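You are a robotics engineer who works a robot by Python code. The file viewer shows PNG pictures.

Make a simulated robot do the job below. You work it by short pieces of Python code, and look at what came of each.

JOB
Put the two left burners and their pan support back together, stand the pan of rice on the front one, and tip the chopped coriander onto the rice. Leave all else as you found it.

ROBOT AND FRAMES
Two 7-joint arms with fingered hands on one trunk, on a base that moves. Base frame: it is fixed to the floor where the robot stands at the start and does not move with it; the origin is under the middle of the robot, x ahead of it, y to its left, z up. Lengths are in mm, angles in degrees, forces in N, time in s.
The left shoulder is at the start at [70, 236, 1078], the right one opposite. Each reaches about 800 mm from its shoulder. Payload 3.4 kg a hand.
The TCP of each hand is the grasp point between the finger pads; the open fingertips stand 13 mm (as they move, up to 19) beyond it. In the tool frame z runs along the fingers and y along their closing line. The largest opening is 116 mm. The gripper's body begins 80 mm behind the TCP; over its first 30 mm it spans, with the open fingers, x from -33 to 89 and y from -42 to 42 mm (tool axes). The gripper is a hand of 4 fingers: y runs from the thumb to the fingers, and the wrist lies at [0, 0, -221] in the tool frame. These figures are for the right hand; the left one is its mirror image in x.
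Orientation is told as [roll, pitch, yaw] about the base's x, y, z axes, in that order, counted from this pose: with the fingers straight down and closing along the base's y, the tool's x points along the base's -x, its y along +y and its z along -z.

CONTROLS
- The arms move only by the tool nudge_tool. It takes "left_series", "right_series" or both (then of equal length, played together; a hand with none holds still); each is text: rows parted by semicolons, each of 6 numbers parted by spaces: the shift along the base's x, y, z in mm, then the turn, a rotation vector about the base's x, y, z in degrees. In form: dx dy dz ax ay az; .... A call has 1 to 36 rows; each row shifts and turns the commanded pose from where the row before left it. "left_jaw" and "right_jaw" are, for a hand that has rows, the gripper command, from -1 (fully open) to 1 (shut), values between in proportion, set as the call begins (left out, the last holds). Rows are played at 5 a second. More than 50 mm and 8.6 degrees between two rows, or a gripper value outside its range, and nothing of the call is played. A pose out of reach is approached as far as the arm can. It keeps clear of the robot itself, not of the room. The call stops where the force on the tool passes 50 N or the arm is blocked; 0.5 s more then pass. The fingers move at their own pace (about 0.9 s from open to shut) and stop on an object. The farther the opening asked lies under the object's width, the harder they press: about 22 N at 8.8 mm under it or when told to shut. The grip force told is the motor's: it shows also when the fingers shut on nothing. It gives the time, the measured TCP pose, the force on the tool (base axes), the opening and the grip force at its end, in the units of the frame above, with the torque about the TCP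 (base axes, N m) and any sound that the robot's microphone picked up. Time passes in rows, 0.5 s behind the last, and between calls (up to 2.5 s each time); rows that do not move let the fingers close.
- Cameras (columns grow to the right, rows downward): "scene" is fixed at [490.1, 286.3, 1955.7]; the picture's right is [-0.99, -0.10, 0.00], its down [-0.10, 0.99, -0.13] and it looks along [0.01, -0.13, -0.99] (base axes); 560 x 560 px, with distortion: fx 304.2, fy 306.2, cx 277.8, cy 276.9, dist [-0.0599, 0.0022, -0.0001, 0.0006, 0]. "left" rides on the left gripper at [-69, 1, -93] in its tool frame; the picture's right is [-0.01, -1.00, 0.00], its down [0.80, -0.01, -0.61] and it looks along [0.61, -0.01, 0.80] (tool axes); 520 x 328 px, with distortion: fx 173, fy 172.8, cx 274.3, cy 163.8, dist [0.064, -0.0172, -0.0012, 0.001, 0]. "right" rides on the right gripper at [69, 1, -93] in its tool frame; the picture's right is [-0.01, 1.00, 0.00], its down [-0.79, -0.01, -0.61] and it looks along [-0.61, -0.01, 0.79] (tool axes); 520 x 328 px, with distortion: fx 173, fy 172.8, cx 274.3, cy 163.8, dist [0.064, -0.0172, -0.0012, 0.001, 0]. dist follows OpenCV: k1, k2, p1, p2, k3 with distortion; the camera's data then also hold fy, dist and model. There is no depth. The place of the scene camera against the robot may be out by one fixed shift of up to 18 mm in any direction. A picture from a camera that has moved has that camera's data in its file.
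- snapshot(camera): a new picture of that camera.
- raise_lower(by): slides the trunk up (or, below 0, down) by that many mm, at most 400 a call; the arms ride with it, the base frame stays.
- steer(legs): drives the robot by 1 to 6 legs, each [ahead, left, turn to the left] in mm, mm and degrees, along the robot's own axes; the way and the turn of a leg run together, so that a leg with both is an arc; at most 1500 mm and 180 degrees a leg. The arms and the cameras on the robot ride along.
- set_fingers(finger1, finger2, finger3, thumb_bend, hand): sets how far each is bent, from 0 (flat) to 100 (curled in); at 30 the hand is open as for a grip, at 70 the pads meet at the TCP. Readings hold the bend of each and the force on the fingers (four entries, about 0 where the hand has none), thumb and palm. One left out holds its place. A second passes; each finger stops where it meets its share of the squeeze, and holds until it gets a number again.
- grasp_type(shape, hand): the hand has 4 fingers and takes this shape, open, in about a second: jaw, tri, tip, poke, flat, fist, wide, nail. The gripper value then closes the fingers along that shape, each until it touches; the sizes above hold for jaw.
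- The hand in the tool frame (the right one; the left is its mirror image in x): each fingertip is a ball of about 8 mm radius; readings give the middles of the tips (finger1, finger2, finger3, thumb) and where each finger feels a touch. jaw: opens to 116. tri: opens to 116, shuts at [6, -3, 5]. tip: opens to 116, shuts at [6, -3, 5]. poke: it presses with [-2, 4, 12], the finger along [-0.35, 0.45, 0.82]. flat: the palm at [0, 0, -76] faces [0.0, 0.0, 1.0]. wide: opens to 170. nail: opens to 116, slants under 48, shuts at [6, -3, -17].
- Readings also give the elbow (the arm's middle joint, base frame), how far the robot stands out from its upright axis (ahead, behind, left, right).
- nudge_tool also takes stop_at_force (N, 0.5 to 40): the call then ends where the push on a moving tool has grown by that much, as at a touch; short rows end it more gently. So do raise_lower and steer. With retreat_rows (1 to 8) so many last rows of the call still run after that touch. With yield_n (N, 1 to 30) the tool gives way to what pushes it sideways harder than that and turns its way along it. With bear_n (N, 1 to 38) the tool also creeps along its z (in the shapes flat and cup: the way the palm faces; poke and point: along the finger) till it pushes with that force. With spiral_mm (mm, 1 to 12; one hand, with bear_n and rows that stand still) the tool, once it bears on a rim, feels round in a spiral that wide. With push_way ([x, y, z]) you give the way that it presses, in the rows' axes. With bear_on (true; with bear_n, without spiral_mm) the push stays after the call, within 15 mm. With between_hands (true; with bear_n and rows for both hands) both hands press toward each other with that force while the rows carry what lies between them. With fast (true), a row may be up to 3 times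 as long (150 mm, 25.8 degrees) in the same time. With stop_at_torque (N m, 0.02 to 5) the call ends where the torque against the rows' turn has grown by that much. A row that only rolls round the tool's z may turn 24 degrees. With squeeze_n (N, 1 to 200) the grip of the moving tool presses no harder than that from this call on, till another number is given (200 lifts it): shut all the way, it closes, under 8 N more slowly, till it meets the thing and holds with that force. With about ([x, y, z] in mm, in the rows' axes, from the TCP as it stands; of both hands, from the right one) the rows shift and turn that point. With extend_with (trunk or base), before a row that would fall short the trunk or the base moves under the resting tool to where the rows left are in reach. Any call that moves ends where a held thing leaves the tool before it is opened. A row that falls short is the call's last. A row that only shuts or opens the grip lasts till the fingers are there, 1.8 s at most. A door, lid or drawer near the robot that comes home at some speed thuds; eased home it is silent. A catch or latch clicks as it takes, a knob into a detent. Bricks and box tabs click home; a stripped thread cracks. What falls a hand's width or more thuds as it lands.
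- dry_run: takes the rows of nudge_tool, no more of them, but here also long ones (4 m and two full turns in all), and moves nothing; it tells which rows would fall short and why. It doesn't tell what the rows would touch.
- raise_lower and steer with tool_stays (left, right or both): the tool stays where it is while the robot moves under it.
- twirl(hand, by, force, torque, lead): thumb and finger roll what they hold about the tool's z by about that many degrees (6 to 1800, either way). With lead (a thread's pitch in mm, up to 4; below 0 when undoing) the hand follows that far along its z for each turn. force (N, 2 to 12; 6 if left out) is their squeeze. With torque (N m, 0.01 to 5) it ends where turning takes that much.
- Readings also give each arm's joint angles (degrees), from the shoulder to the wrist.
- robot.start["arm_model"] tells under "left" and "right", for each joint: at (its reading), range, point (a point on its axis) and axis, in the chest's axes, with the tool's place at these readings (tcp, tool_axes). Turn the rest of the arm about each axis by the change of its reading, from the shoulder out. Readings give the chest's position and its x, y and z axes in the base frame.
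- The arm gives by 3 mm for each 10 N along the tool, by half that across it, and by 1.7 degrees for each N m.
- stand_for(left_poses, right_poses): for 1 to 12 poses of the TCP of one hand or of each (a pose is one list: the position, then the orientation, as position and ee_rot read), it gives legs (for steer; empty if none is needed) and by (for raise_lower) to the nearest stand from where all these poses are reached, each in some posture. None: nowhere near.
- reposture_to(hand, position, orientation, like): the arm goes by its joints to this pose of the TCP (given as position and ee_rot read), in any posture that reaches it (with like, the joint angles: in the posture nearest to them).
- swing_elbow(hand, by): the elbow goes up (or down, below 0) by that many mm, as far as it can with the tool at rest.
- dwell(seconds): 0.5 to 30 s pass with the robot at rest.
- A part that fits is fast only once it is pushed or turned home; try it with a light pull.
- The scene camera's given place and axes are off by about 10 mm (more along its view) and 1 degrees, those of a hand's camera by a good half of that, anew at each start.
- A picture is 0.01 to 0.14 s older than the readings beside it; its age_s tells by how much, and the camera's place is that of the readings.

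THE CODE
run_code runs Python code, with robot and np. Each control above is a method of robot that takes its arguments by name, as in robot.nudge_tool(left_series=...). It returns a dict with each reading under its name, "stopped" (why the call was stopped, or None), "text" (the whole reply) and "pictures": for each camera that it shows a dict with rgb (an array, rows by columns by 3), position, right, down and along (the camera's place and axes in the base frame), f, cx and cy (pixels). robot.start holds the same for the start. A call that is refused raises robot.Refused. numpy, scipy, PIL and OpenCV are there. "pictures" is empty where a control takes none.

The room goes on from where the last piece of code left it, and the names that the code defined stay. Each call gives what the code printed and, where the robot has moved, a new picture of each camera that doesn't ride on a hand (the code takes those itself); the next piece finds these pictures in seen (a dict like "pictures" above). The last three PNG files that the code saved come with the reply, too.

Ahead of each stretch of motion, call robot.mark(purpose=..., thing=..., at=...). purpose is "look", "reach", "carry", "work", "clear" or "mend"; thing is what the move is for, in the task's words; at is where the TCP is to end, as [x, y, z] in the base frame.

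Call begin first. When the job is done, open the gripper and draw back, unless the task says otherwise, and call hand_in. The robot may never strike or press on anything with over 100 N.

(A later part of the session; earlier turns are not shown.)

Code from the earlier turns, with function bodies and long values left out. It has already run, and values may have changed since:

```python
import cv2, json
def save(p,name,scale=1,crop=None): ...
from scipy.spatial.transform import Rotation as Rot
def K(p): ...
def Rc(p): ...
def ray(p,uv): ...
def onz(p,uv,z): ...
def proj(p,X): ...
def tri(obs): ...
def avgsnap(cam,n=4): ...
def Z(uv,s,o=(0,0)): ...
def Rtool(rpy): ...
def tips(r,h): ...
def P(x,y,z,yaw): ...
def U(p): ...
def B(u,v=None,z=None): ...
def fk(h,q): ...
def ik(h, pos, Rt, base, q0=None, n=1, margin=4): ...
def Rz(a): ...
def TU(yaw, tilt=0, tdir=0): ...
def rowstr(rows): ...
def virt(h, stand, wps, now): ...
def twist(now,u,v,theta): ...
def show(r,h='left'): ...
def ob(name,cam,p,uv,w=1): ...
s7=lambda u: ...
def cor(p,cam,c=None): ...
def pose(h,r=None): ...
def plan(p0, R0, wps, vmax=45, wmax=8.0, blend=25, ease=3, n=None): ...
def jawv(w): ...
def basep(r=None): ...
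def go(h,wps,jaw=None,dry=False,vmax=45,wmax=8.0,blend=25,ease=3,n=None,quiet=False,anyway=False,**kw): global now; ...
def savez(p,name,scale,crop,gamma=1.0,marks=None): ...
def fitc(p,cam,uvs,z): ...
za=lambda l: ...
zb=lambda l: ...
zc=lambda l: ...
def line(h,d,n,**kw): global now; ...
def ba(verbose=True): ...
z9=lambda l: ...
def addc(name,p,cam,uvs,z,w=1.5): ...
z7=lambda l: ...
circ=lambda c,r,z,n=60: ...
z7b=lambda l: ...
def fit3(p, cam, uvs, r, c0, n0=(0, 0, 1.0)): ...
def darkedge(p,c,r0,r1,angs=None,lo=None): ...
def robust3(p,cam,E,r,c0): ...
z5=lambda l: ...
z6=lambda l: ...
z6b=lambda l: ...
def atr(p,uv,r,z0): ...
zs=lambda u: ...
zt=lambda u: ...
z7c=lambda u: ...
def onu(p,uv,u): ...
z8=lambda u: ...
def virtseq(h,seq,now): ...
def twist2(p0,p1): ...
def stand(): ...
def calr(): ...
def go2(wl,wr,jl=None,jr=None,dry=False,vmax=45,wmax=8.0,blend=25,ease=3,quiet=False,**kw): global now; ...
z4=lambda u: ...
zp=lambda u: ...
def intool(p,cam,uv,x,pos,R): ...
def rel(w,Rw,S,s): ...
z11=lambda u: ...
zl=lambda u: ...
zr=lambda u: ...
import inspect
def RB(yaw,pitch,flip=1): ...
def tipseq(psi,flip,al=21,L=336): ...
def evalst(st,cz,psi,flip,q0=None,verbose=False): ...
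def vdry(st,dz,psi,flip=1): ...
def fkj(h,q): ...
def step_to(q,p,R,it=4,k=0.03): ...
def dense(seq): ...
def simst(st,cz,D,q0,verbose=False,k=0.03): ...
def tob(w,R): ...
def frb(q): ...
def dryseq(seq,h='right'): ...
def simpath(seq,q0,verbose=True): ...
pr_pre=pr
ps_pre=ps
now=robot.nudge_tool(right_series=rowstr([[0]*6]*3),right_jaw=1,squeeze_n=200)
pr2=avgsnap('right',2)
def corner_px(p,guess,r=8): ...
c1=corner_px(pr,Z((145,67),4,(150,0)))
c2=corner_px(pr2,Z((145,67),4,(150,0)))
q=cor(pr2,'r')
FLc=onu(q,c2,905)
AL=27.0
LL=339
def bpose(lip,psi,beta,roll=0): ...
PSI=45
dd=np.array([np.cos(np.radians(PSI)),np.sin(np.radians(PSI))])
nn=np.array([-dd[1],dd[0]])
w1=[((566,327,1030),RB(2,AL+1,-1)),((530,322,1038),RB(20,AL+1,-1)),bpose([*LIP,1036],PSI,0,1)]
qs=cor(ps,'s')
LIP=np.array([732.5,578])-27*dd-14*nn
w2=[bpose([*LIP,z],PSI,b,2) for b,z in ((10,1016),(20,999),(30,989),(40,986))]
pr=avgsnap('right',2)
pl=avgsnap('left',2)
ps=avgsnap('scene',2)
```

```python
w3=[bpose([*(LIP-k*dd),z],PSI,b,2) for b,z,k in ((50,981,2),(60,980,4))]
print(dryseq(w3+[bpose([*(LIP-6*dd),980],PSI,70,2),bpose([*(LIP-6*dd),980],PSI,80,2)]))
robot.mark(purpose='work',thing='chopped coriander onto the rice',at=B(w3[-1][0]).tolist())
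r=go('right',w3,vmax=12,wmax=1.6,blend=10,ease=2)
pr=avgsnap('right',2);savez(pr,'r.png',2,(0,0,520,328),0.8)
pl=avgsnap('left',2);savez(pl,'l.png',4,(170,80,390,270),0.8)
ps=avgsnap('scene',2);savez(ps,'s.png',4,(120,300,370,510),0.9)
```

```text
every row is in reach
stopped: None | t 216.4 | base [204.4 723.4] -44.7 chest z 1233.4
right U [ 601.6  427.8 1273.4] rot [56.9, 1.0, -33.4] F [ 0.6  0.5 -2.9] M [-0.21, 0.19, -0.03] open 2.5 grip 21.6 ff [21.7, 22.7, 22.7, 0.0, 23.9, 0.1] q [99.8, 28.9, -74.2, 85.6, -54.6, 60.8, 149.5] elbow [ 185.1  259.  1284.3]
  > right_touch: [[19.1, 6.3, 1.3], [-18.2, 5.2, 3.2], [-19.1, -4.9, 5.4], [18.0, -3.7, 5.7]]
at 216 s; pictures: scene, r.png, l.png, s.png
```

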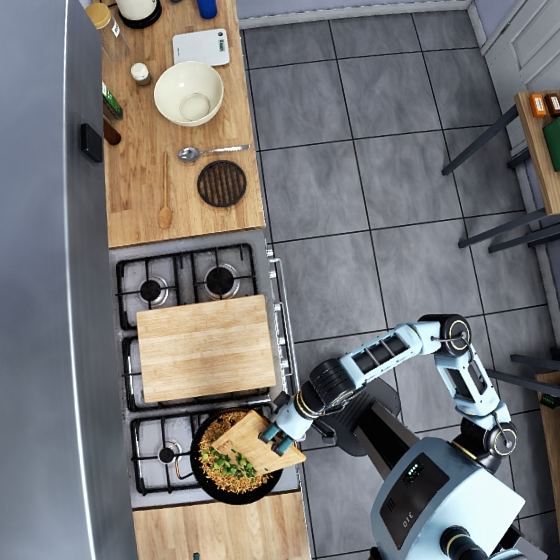

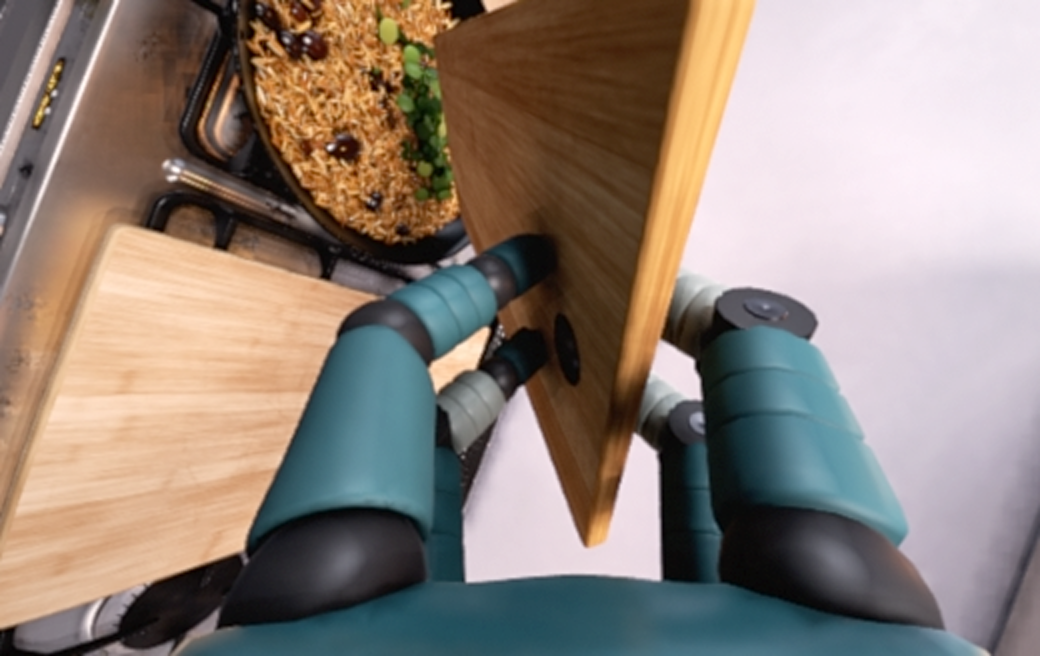

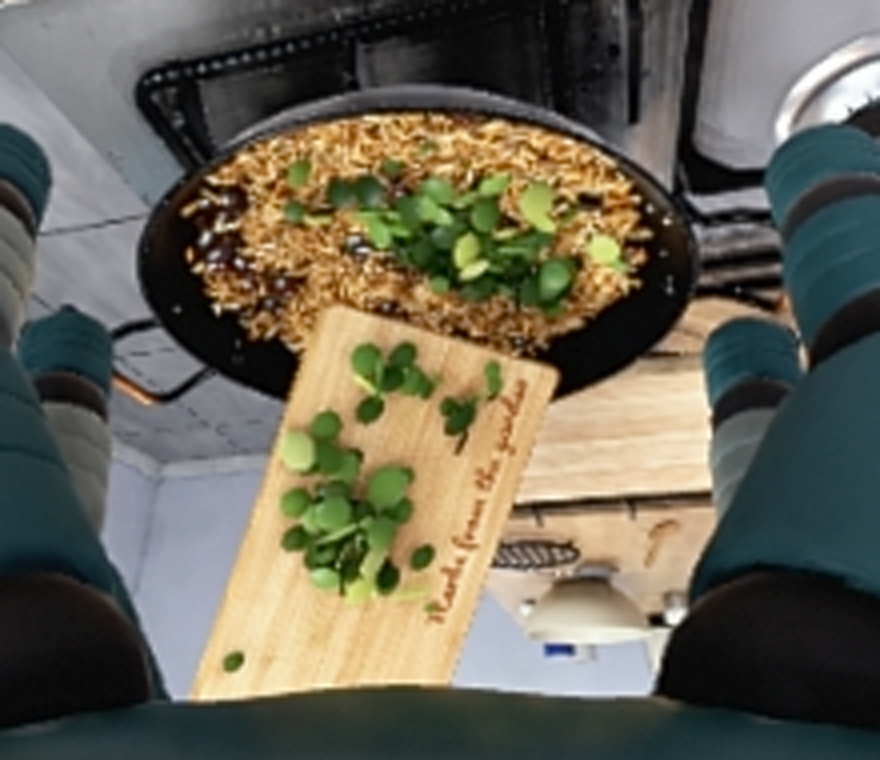

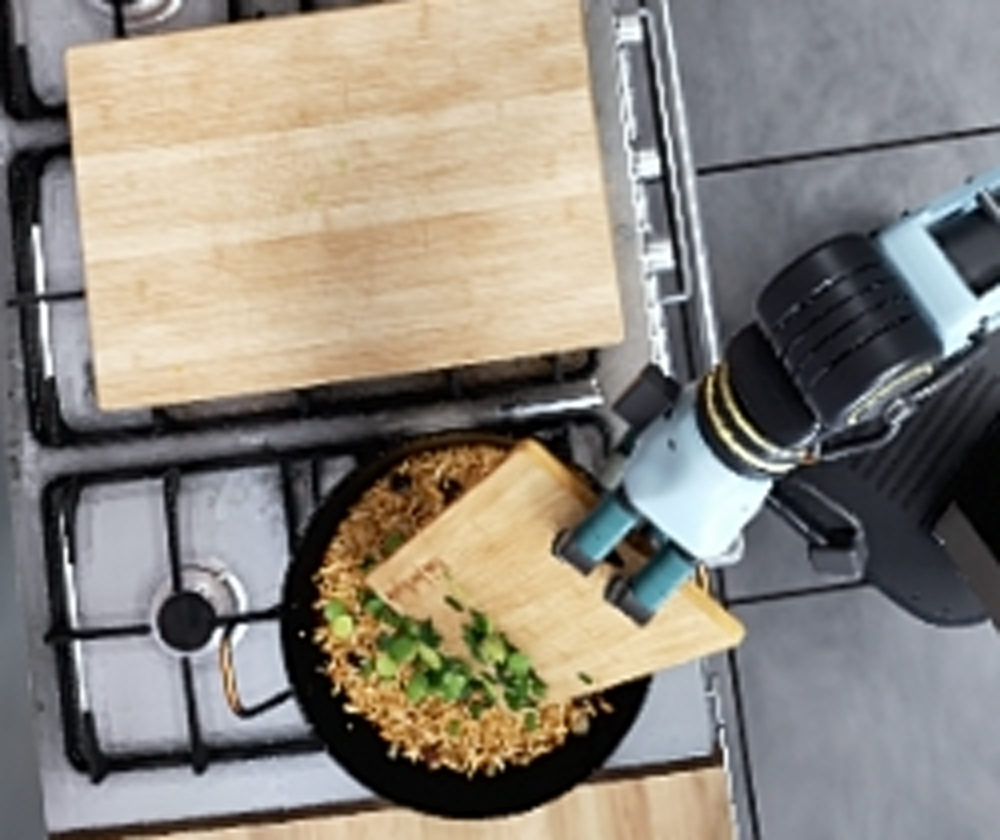

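```python
def board_from(pr,px):
    q=cor(pr,'r');o=U(q['position']);d=U(ray(q,px));d=d/np.linalg.norm(d);p_,R_=pose('right')
    b=d@(o-p_);c=(o-p_)@(o-p_)-348.**2;t=-b+np.sqrt(b*b-c);X=o+t*d;loc=R_.T@B(X-p_)
    return X,loc,np.degrees(np.arctan2(-loc[1]-4,loc[2]))
print(board_from(pr,Z((435,38),2)))
qs=cor(ps,'s');ql=cor(pl,'l')
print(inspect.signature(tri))
def tri2(obs):
    A=np.zeros((3,3));b=np.zeros(3)
    for q_,uv in obs:
        d=ray(q_,uv);d=d/np.linalg.norm(d);M=np.eye(3)-np.outer(d,d);A+=M;b+=M@np.array(q_['position'])
    return U(np.linalg.solve(A,b))
print('right lip corner',tri2([(qs,Z((365,578),4,(120,300))),(ql,Z((562,372),4,(170,80)))]))
print('left lip corner',tri2([(cor(pr,'r'),Z((435,38),2)),(ql,Z((325,305),4,(170,80)))]))
def bpose2(lip,psi,beta,al,roll=0):
    d=np.array([np.cos(np.radians(psi)),np.sin(np.radians(psi)),0]);ax=d*np.cos(np.radians(beta))-[0,0,np.sin(np.radians(beta))]
    R=Rot.from_rotvec(B(ax)*np.radians(roll)).as_matrix()@RB(psi,al-beta,-1)
    return np.array(lip,float)-LL*ax,R
L2=np.array([732.5,578])-22*dd-10*nn
for seqb in ([(60,16),(68,12)],[(60,16),(68,12),(76,8)],[(60,16),(68,12),(76,8),(84,4)]):
    s=[bpose2([*L2,990],PSI,b,a,1) for b,a in seqb];print(np.round(s[-1][0]),dryseq(s))
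simpath([pose('right')]+s,now['right_joint angles'])
```

```text
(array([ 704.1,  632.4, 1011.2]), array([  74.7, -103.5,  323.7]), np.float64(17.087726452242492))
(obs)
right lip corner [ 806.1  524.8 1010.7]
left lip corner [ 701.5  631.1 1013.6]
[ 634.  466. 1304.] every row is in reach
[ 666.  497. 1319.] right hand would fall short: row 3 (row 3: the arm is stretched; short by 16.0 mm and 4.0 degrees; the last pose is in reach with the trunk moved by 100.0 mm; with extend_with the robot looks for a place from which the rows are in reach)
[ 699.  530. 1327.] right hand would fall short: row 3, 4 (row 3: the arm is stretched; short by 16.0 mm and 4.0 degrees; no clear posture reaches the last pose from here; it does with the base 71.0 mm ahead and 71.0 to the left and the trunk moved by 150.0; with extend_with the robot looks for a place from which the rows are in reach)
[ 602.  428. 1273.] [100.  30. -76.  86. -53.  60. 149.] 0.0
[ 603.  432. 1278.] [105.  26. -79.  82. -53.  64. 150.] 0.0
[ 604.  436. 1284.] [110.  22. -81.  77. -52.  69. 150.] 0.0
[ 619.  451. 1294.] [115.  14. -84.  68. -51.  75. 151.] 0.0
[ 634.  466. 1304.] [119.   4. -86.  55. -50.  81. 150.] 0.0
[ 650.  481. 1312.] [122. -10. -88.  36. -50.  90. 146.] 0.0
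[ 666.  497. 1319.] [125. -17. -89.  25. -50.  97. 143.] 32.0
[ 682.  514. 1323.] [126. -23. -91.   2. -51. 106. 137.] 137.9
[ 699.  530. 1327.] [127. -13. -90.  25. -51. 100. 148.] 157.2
at 216 s; pictures: scene
```

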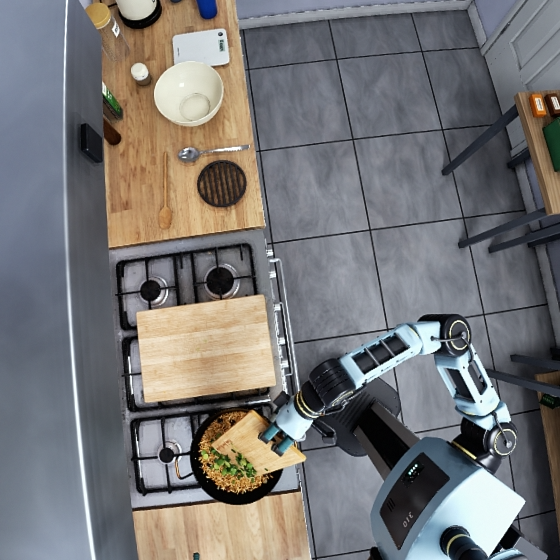

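```python
L2=np.array([732.5,578])-38*dd-10*nn
w4=[bpose2([*(L2+22*dd),995],PSI,60,13,1),bpose2([*L2,984],PSI,70,9,1)]
print([np.round(w) for w,R in w4],dryseq(w4))
robot.mark(purpose='work',thing='chopped coriander onto the rice',at=B(w4[-1][0]).tolist())
r=go('right',w4,vmax=12,wmax=2.2,blend=10,ease=2)
pr=avgsnap('right',2);savez(pr,'r.png',2,(0,0,520,328),0.8)
pl=avgsnap('left',2);savez(pl,'l.png',4,(170,80,390,270),0.8)
ps=avgsnap('scene',2);savez(ps,'s.png',4,(120,300,370,510),0.9)
```

```text
[array([ 608.,  440., 1289.]), array([ 631.,  462., 1303.])] every row is in reach
stopped: None | t 219.8 | base [204.4 723.4] -44.7 chest z 1233.8
right U [ 631.3  460.9 1304. ] rot [29.1, 0.3, -32.3] F [-0.1  0.4 -3.2] M [-0.1, 0.14, 0.01] open 2.5 grip 21.9 ff [20.5, 21.0, 21.0, 0.0, 21.7, 0.0] q [118.2, -0.4, -81.4, 49.3, -56.8, 89.0, 149.9] elbow [ 276.7  360.4 1364.1]
  > right_touch: [[19.3, 5.2, 2.2], [-18.2, 4.0, 3.4], [-19.3, -5.2, 6.0], [18.7, -3.7, 6.0]]
at 220 s; pictures: scene, r.png, l.png, s.png
```

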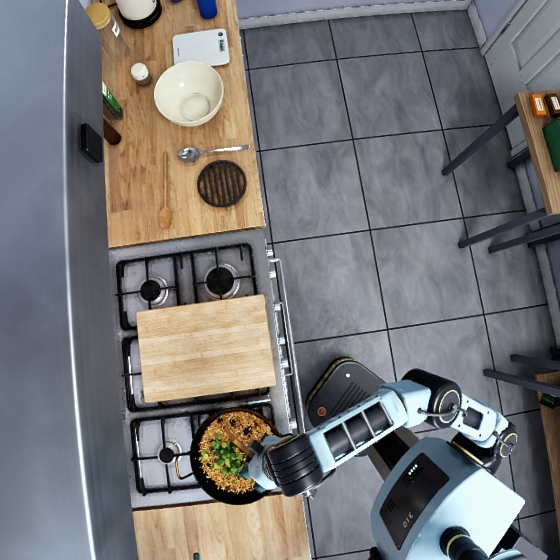

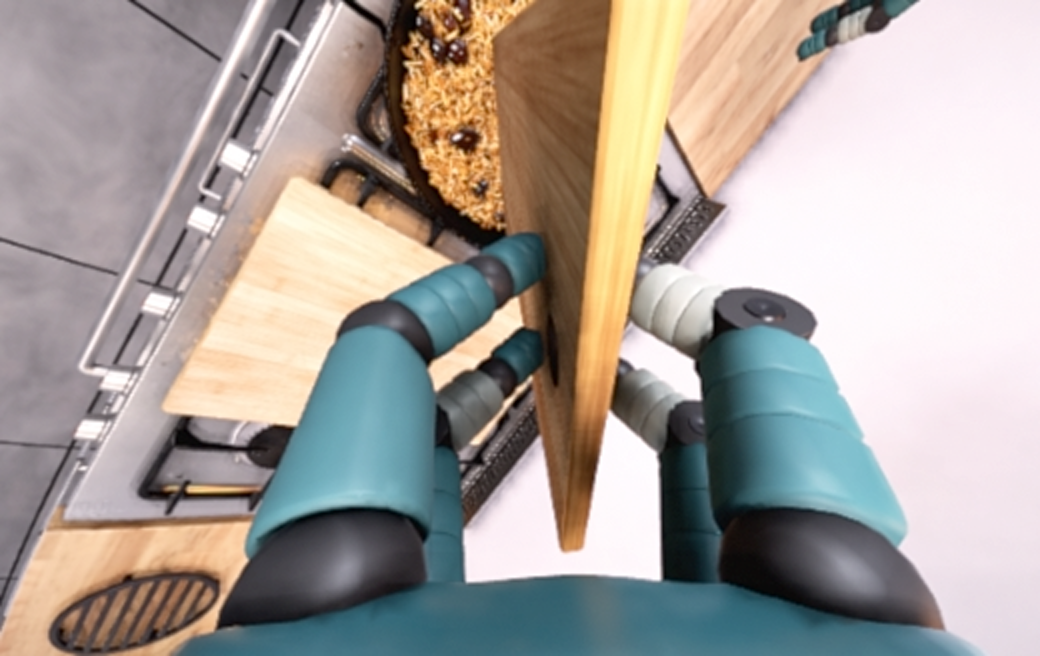

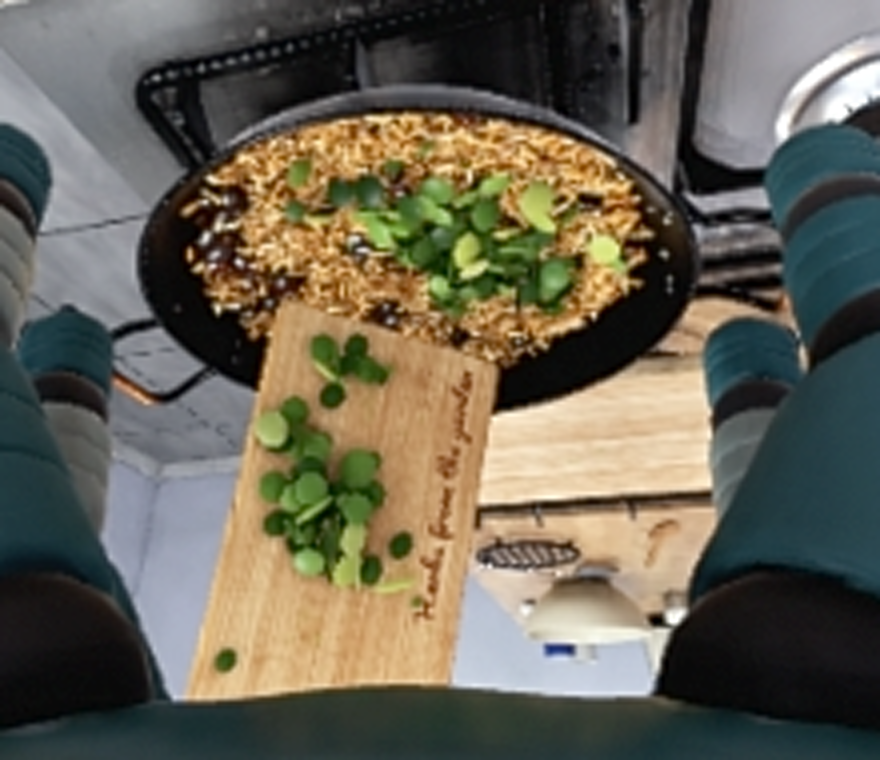

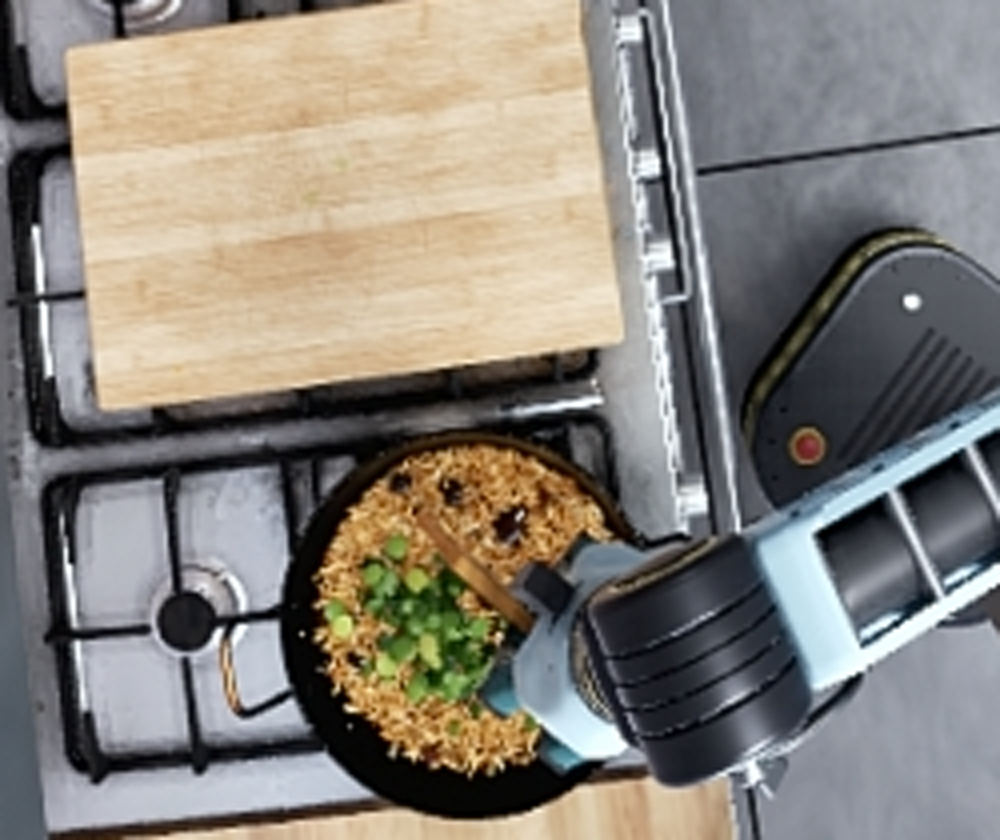

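```python
print(board_from(pr,Z((494,40),2)))
qs=cor(ps_pre,'s');qr=cor(pr_pre,'r')
def isect(qa,ua,qb,ub):
    oa=U(qa['position'])[[0,2]];da=U(ray(qa,ua))[[0,2]];ob=U(qb['position'])[[0,2]];db=U(ray(qb,ub))[[0,2]]
    t=np.linalg.solve(np.c_[da,-db],ob-oa);return oa+t[0]*da
for us in [(108,250),(103,120),(120,400)]:
    print(isect(qs,us,qr,Z((948,430),2)))
print('switch',tri2([(qs,(92,142)),(qr,Z((1030,372),2))]))
S0=stand()
L3=np.array([732.5,578])-35*dd-8*nn
for dz in (0,80,130,180):
  for b,a in ((78,5),(85,2)):
    w,R=bpose2([*L3,990],PSI,b,a,0)
    rows=virtseq('right',[((*S0,dz),*pose('right')),((*S0,dz),w,R),((*S0,dz),w+[0,0,45],R)],now)
    print(dz,b,np.round(w),'wrist',np.round(w-221*U(R[:,2])),robot.dry_run(right_series=rowstr(rows))['text'].split('\n')[0][:150])
```

```text
(array([662.6, 597.1, 985.3]), array([ 74.2, -52.6, 335.9]), np.float64(8.233016477328807))
[ 695.7 1703.4]
[ 695.8 1703.7]
[ 695.1 1702. ]
switch [ 690.7   -5.4 1732.9]
0 78 [ 664.  498. 1322.] wrist [ 618.  452. 1533.] right hand would fall short: row 2, 3 (row 2: the arm is stretched; short by 27.0 mm and 6.0 degrees; the last pose is in reach with the trunk moved b
0 85 [ 693.  527. 1328.] wrist [ 673.  508. 1547.] right hand would fall short: row 2, 3 (row 2: the arm is stretched; short by 68.0 mm and 17.0 degrees; no clear posture reaches the last pose from her
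80 78 [ 664.  498. 1322.] wrist [ 618.  452. 1533.] right hand would fall short: row 3 (row 3: the arm would meet the robot's body; short by 43.0 mm and 0.0 degrees; the last pose is in reach with the t
80 85 [ 693.  527. 1328.] wrist [ 673.  508. 1547.] right hand would fall short: row 2, 3 (row 2: the arm would meet the robot's body; short by 44.0 mm and 10.0 degrees; no clear posture reaches the las
130 78 [ 664.  498. 1322.] wrist [ 618.  452. 1533.] every row is in reach
130 85 [ 693.  527. 1328.] wrist [ 673.  508. 1547.] right hand would fall short: row 2, 3 (row 2: joint 2 at its end (1 is at the shoulder); short by 32.0 mm and 8.0 degrees; no clear posture reaches th
180 78 [ 664.  498. 1322.] wrist [ 618.  452. 1533.] every row is in reach
180 85 [ 693.  527. 1328.] wrist [ 673.  508. 1547.] right hand would fall short: row 2, 3 (row 2: joint 2 at its end (1 is at the shoulder); short by 25.0 mm and 6.0 degrees; no clear posture reaches th
at 220 s; pictures: scene
```

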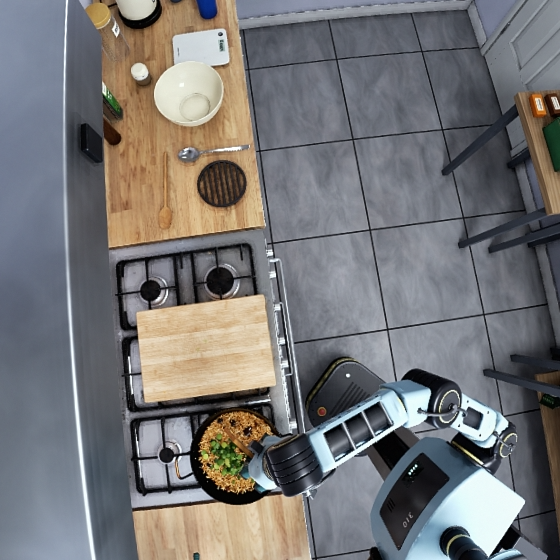

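```python
ax=np.r_[dd*np.cos(np.radians(69)),-np.sin(np.radians(69))]
def sh(a): return np.r_[B(ax*a),0,0,0]
rows=[sh(-25),sh(-25),sh(55),sh(-55),sh(55),sh(-55),sh(55),sh(-55),sh(50)]
d=robot.dry_run(right_series=rowstr(rows));print(d['text'].split('\n')[0])
if 'every row' in d['text']:
    robot.mark(purpose='work',thing='chopped coriander onto the rice',at=now['right_position'])
    now=robot.nudge_tool(right_series=rowstr(rows),fast=True);show(now,'right')
    pr=avgsnap('right',2);savez(pr,'r.png',2,(0,0,520,328),0.8)
    pl=avgsnap('left',2);savez(pl,'l.png',4,(170,80,390,270),0.8)
    ps=avgsnap('scene',2);savez(ps,'s.png',4,(120,300,370,510),0.9)
```

```text
every row is in reach
stopped: None | t 222.6 | base [204.4 723.4] -44.7 chest z 1237.1
right U [ 630.8  461.  1303.7] rot [29.1, 0.2, -32.5] F [ 0.2 -0.3 -3.2] M [-0.13, 0.12, -0.02] open 2.8 grip 22.2 ff [20.3, 21.3, 21.2, 0.1, 21.5, 0.0] q [118.2, -0.2, -81.6, 49.5, -56.8, 88.8, 149.8] elbow [ 277.9  359.8 1368.2]
  > right_touch: [[19.0, 4.7, 1.2], [-17.9, 3.7, 2.5], [-19.0, -5.5, 5.8], [19.0, -4.0, 5.9]]
at 223 s; pictures: scene, r.png, l.png, s.png
```

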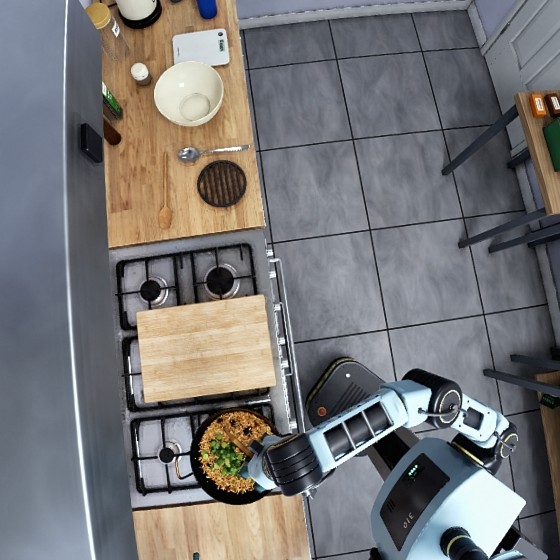

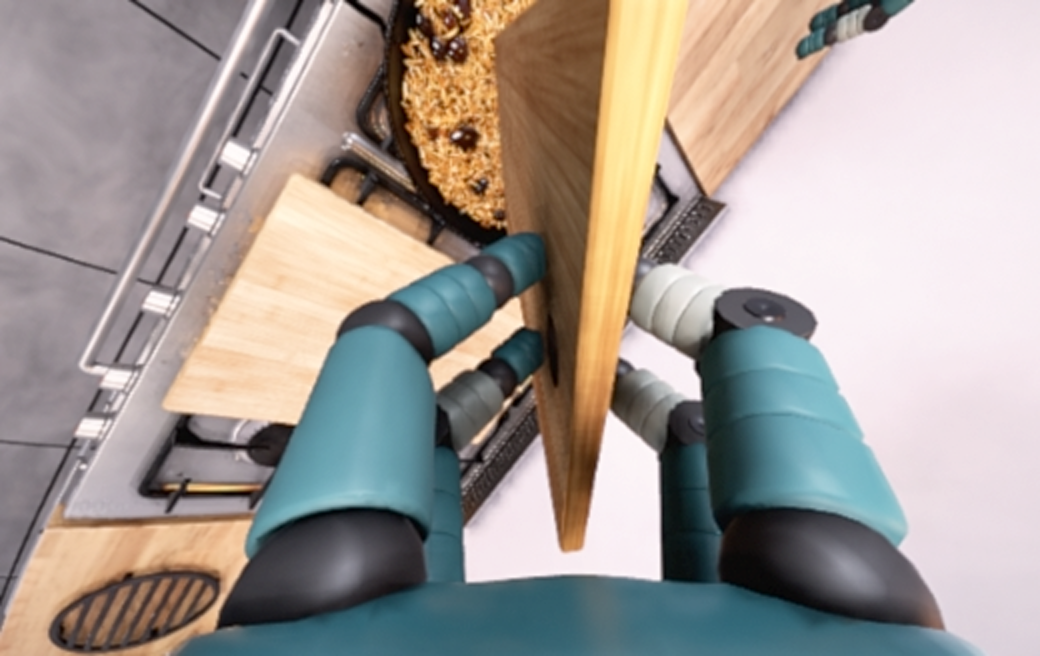

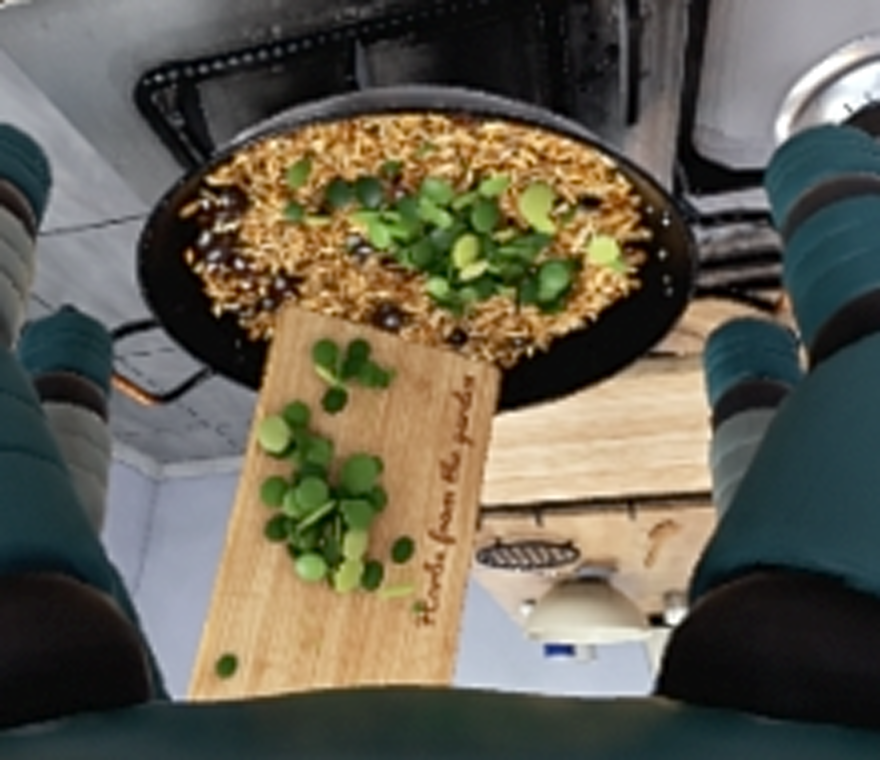

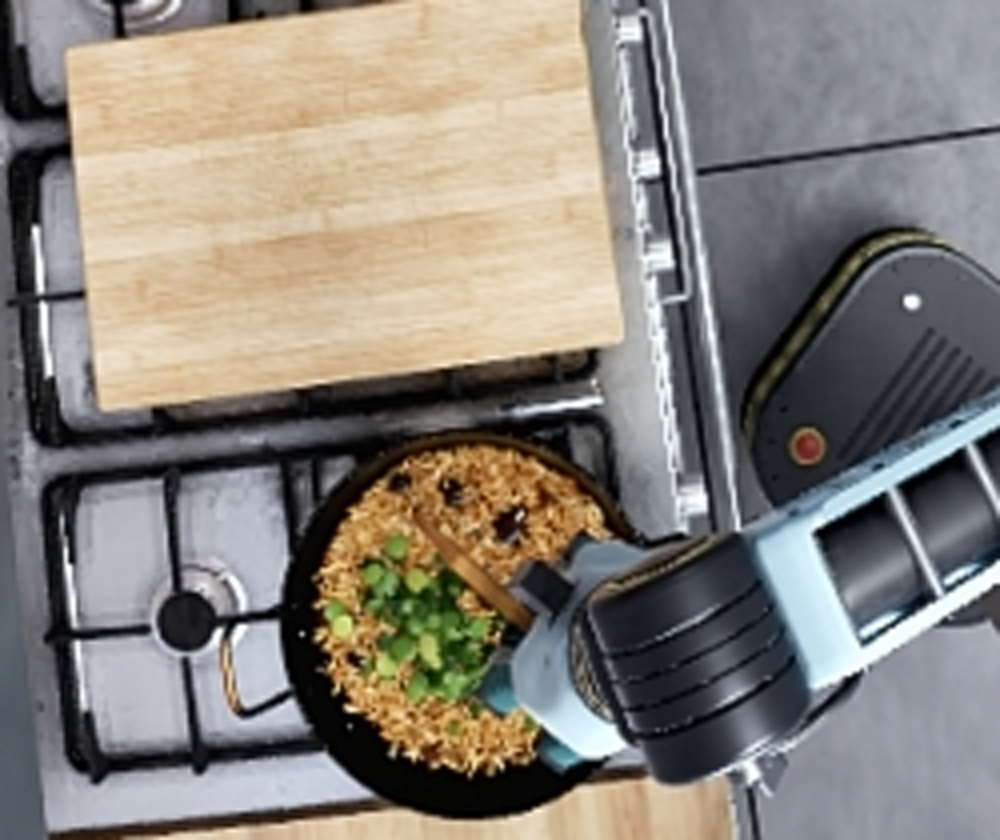

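```python
savez(avgsnap('left',4),'l.png',8,(205,140,315,260),0.8)
S0=stand()
L3=np.array([732.5,578])-30*dd-5*nn
for th in (-30,-20,-10,0):
  for dz in (0,70,130):
    st=(S0[0],S0[1],th,dz)
    seq=[(st,*pose('right'))];out=[]
    for b,a in ((80,4),(90,0),(100,-4),(110,-8)):
        w,R=bpose2([*L3,990],PSI,b,a,0)
        rows=virtseq('right',seq+[(st,w,R),(st,w+[0,0,70],R)],now);seq.append((st,w,R))
        t=robot.dry_run(right_series=rowstr(rows))['text'].split('\n')[0]
        out.append('ok' if 'every row' in t else t[t.find('(row'):][:38])
    tl=robot.dry_run(left_series=rowstr(virtseq('left',[(st,*pose('left'))],now)))['text'].split('\n')[0]
    print(th,dz,out,tl[:25])
```

```text
-30 0 ["(row 3: the arm would meet the robot's", '(row 3: the arm is stretched; short by', '(row 3: the arm is stretched; short by', '(row 3: the arm is stretched; short by'] every row is in reach
-30 70 ['ok', '(row 3: the arm is stretched; short by', '(row 3: the arm is stretched; short by', '(row 3: the arm is stretched; short by'] every row is in reach
-30 130 ['ok', '(row 3: joint 2 at its end (1 is at th', '(row 3: joint 2 at its end (1 is at th', '(row 3: joint 2 at its end (1 is at th'] every row is in reach
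-20 0 ['ok', '(row 3: joint 6 at its end (1 is at th', '(row 3: joint 6 at its end (1 is at th', '(row 3: joint 6 at its end (1 is at th'] every row is in reach
-20 70 ['ok', '(row 3: the arm is stretched; short by', '(row 3: the arm is stretched; short by', '(row 3: the arm is stretched; short by'] every row is in reach
-20 130 ['ok', '(row 4: the arm is stretched; short by', '(row 4: the arm is stretched; short by', '(row 4: the arm is stretched; short by'] every row is in reach
-10 0 ['ok', '(row 4: joint 3, 6 at its end (1 is at', '(row 4: joint 3, 6 at its end (1 is at', '(row 4: joint 3, 6 at its end (1 is at'] every row is in reach
-10 70 ['ok', 'ok', '(row 4: joint 6 at its end (1 is at th', '(row 4: joint 6 at its end (1 is at th'] every row is in reach
-10 130 ['ok', 'ok', '(row 4: the arm is stretched; short by', '(row 4: the arm is stretched; short by'] every row is in reach
0 0 ['ok', '(row 4: joint 3, 6 at its end (1 is at', '(row 4: joint 3, 6 at its end (1 is at', '(row 4: joint 3, 6 at its end (1 is at'] every row is in reach
0 70 ['ok', 'ok', '(row 4: joint 3, 6 at its end (1 is at', '(row 4: joint 3, 6 at its end (1 is at'] every row is in reach
0 130 ['(row 1: joint 3, 7 at its end (1 is at', '(row 1: joint 3, 7 at its end (1 is at', '(row 1: joint 3, 7 at its end (1 is at', '(row 1: joint 3, 7 at its end (1 is at'] every row is in reach
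at 223 s; pictures: scene, l.png
```

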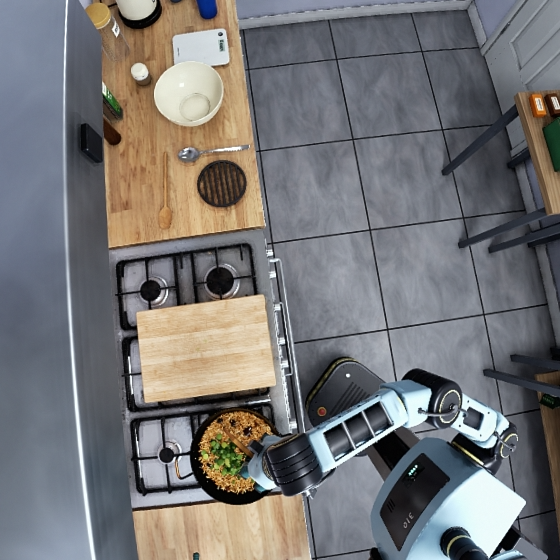

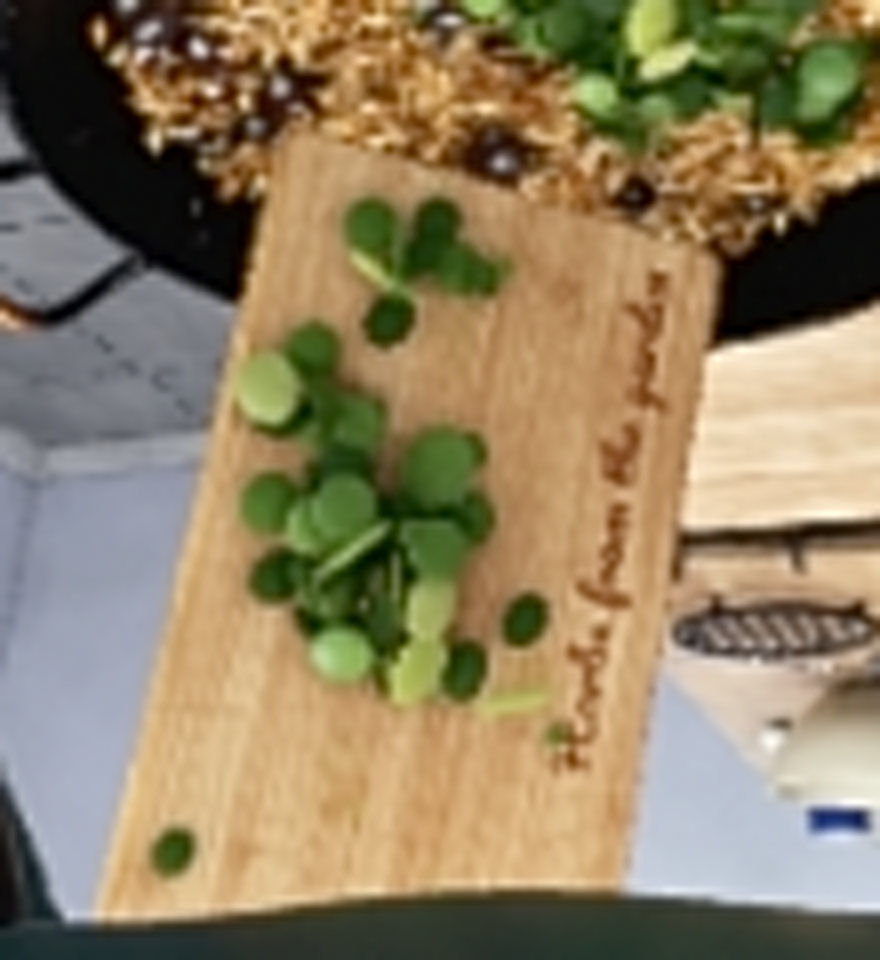

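```python
def bframe(al):
    p_,R_=pose('right');x,y,z=[U(R_[:,k]) for k in range(3)];a=np.radians(al)
    ax=z*np.cos(a)-y*np.sin(a);nf=y*np.cos(a)+z*np.sin(a);o=p_+z*4
    return o+ax*335+nf*4,ax,x,nf   # lip centre on the face, down-board axis, left, face normal
X,loc,al=board_from(pr,Z((496,37),2));print(X,loc,al)
lip,ax,lf,nf=bframe(al);print(lip,ax,lf,nf)
pl=avgsnap('left',3);ql=cor(pl,'l')
def onb(q_,uv,h=0):
    o=U(q_['position']);d=U(ray(q_,uv));X=o+d*((lip+nf*h-o)@nf)/(d@nf);return np.round([-(X-lip)@ax,(X-lip)@lf])
for nm,uv in dict(lipL=(283,128),lipR=(725,255),A1=(370,225),A2=(435,220),A3=(475,272),pale=(268,388),b1=(312,347),b2=(355,420),b3=(440,465),b4=(272,500),b5=(342,505),b6=(435,545),b7=(340,652),b8=(412,675),dark=(525,618),stalk=(515,700),stray=(173,850)).items():
    print(nm,onb(ql,Z(uv,8,(205,140)),0 if nm[:3] in('lip','dar','sta','str') else 5))
```

```text
[662.3 599.7 986.1] [ 76.9 -50.6 335.6] 7.910229724415669
[721.3 549.8 989.3] [ 0.3  0.3 -0.9] [-0.7  0.7  0. ] [0.7 0.6 0.4]
lipL [ 3. 81.]
lipR [  2. -70.]
A1 [23. 52.]
A2 [17. 33.]
A3 [29. 18.]
pale [72. 70.]
b1 [59. 61.]
b2 [76. 44.]
b3 [84. 17.]
b4 [100.  62.]
b5 [99. 43.]
b6 [105.  13.]
b7 [136.  35.]
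b8 [140.  13.]
dark [122. -22.]
stalk [144. -23.]
stray [187.  65.]
at 223 s; pictures: none, as the robot has not moved
```

```python
L4=np.array([732.5,578])-32*dd-26*nn
wR=[bpose2([*L4,1008],PSI,65,11,0)]
b_=np.radians(65);ax1=np.r_[dd*np.cos(b_),-np.sin(b_)];nf1=np.r_[dd*np.sin(b_),np.cos(b_)];lf1=np.r_[nn,0];lip1=np.r_[L4,1008]+4*nf1
RS=TU(45,25,225);print([np.round(U(RS[:,k]),2) for k in range(3)])
def tcp_for(s,l,gap,fr=None):
    lip_,ax_,lf_,nf_=fr or (lip1,ax1,lf1,nf1)
    return lip_-ax_*s+lf_*l+nf_*(8+gap)-U(RS@np.array([19,0,5.]))
pre=tcp_for(172,42,25);print(wR[0][0],pre,tcp_for(-8,42,-6))
print(dryseq(wR),dryseq([(pre,RS),(tcp_for(165,42,-10),RS),(tcp_for(-8,42,-10),RS)],'left'))
robot.mark(purpose='reach',thing='coriander clinging to the board',at=B(pre).tolist())
r=go2([(pre+[45,70,5],None if False else TU(55,24,235)),(pre,RS)],wR,jl=jawv(19),vmax=30,wmax=5)
if r is not None:
    pr=avgsnap('right',2);savez(pr,'r.png',2,(0,0,520,328),0.8)
    pl=avgsnap('left',2);savez(pl,'l.png',2,(0,0,520,328),0.8)
```

```text
[array([-0.6, -0.6,  0.4]), array([-0.7,  0.7, -0. ]), array([-0.3, -0.3, -0.9])]
[ 627.   435.7 1315.2] [ 684.5  552.7 1176. ] [718.5 586.6 999.8]
every row is in reach every row is in reach
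stopped: None | t 226.3 | base [204.4 723.4] -44.7 chest z 1235.4
left U [ 685.   553.2 1175. ] rot [0.1, 25.1, 58.4] F [-0.4 -0.5  0.9] M [-0.02, 0.0, 0.02] open 18.2 grip 0.0 ff [0.1, 0.0, 0.0, 0.0, 0.1, 0.0] q [124.7, 61.3, -108.3, 97.9, -52.0, 85.2, 36.3] elbow [ 670.4  909.6 1316.1]
right U [ 628.3  435.6 1314.3] rot [35.8, 0.2, -31.5] F [ 0.2  0.3 -3.4] M [-0.15, 0.15, 0.0] open 2.9 grip 22.1 ff [20.6, 21.0, 21.4, 0.0, 21.7, 0.1] q [115.8, 5.4, -79.0, 52.4, -55.4, 85.9, 146.9] elbow [ 261.1  336.9 1360.2]
  > right_touch: [[19.1, 4.7, 2.0], [-17.2, 4.2, 3.5], [-18.7, -4.8, 5.9], [19.0, -4.2, 6.6]]
at 226 s; pictures: scene, r.png, l.png
```

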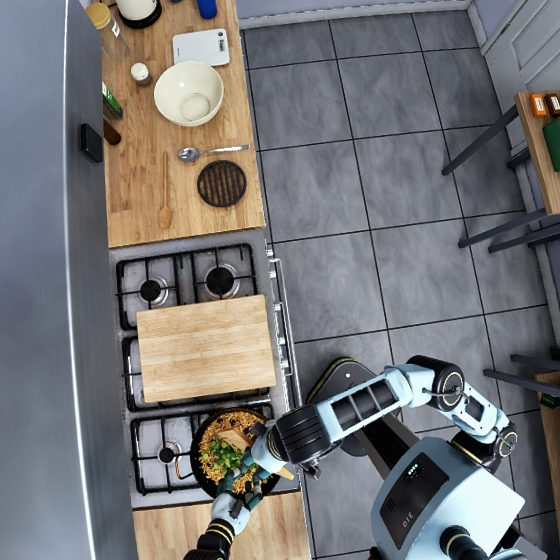

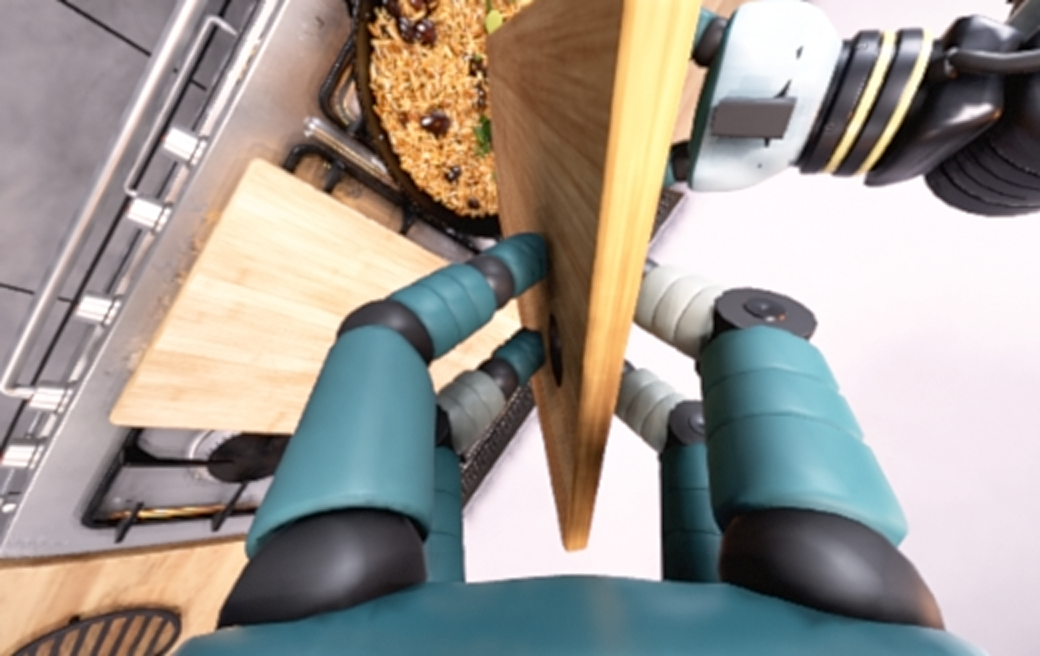

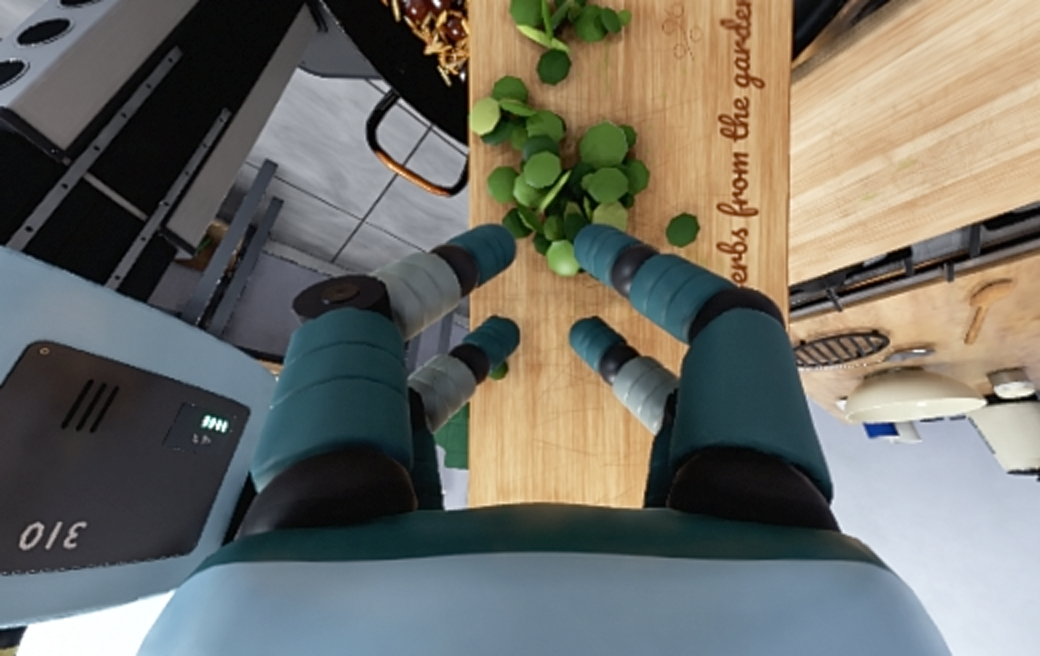

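```python
X,loc,al=board_from(pr,Z((487,38),2));print(X,loc,al)
fr=bframe(al);lip,ax,lf,nf=fr;print(fr)
ql=cor(pl,'l')
for uv in [(470,100),(470,450),(790,100),(787,300),(485,115),(640,178),(603,143),(562,258),(683,228),(498,372)]: print(uv,onb(ql,Z(uv,2)))
tipc=pose('left')[0]+U(pose('left')[1]@np.array([19,0,5.]));print('tip s,l,gap',-(tipc-lip)@ax,(tipc-lip)@lf,(tipc-lip)@nf-8)
ws=[(tcp_for(203,l0,g,fr),RS) if False else None for l0,g in ()]
```

```text
[ 678.1  596.4 1009.7] [ 77.5 -57.5 334.3] 9.095867094676532
(array([ 738.2,  546.9, 1013.6]), array([ 0.3,  0.3, -0.9]), array([-0.7,  0.7,  0. ]), array([0.6, 0.6, 0.4]))
(470, 100) [62. 78.]
(470, 450) [225.  79.]
(790, 100) [ 64. -68.]
(787, 300) [155. -69.]
(485, 115) [69. 71.]
(640, 178) [97. -1.]
(603, 143) [81. 16.]
(562, 258) [134.  35.]
(683, 228) [121. -21.]
(498, 372) [188.  66.]
tip s,l,gap 170.8419650322075 42.70622456530071 19.098336422182168
at 226 s; pictures: none, as the robot has not moved
```

```python
ws=[(tcp_for(200,41,4,fr),RS),(tcp_for(192,41,-6,fr),RS),(tcp_for(100,40,-9,fr),RS),(tcp_for(4,40,-11,fr),RS),(tcp_for(-8,40,-6,fr),RS)]
print([np.round(w) for w,R in ws])
robot.mark(purpose='work',thing='brush the coriander off the board onto the rice',at=B(ws[-1][0]).tolist())
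r=go('left',ws,vmax=15,blend=4,ease=2);show(now,'right')
pr=avgsnap('right',2);savez(pr,'r.png',2,(0,0,520,328),0.8)
pl=avgsnap('left',2);savez(pl,'l.png',2,(0,0,520,328),0.8)
ps=avgsnap('scene',2);savez(ps,'s.png',4,(120,330,370,540),0.9)
```

```text
[array([ 667.,  533., 1194.]), array([ 664.,  529., 1183.]), array([ 691.,  556., 1099.]), array([ 720.,  586., 1012.]), array([ 727.,  593., 1004.])]
stopped: None | t 230.4 | base [204.4 723.4] -44.7 chest z 1237.0
left U [ 729.1  591.8 1003.7] rot [0.1, 25.2, 58.4] F [ 0.1  1.  -0.2] M [-0.04, -0.0, 0.02] open 18.2 grip 0.1 ff [0.0, 0.0, 0.0, 0.0, 0.1, 0.1] q [108.7, 69.6, -117.8, 99.6, -61.4, 68.3, 20.9] elbow [ 676.4  936.2 1265.2]
  > right_touch: [[19.3, 5.2, 1.5], [-18.2, 5.5, 2.6], [-18.7, -4.0, 4.6], [19.2, -3.9, 5.7]]
stopped: None | t 230.4 | base [204.4 723.4] -44.7 chest z 1237.0
right U [ 628.5  435.7 1314.2] rot [35.8, 0.2, -31.5] F [ 1.   0.1 -3.2] M [-0.14, 0.13, -0.01] open 2.8 grip 21.9 ff [20.9, 20.6, 21.2, 0.1, 21.5, 0.0] q [115.5, 5.8, -79.1, 53.2, -55.5, 85.6, 147.0] elbow [ 261.   332.3 1366.9]
  > right_touch: [[19.3, 5.2, 1.5], [-18.2, 5.5, 2.6], [-18.7, -4.0, 4.6], [19.2, -3.9, 5.7]]
at 231 s; pictures: scene, r.png, l.png, s.png
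```

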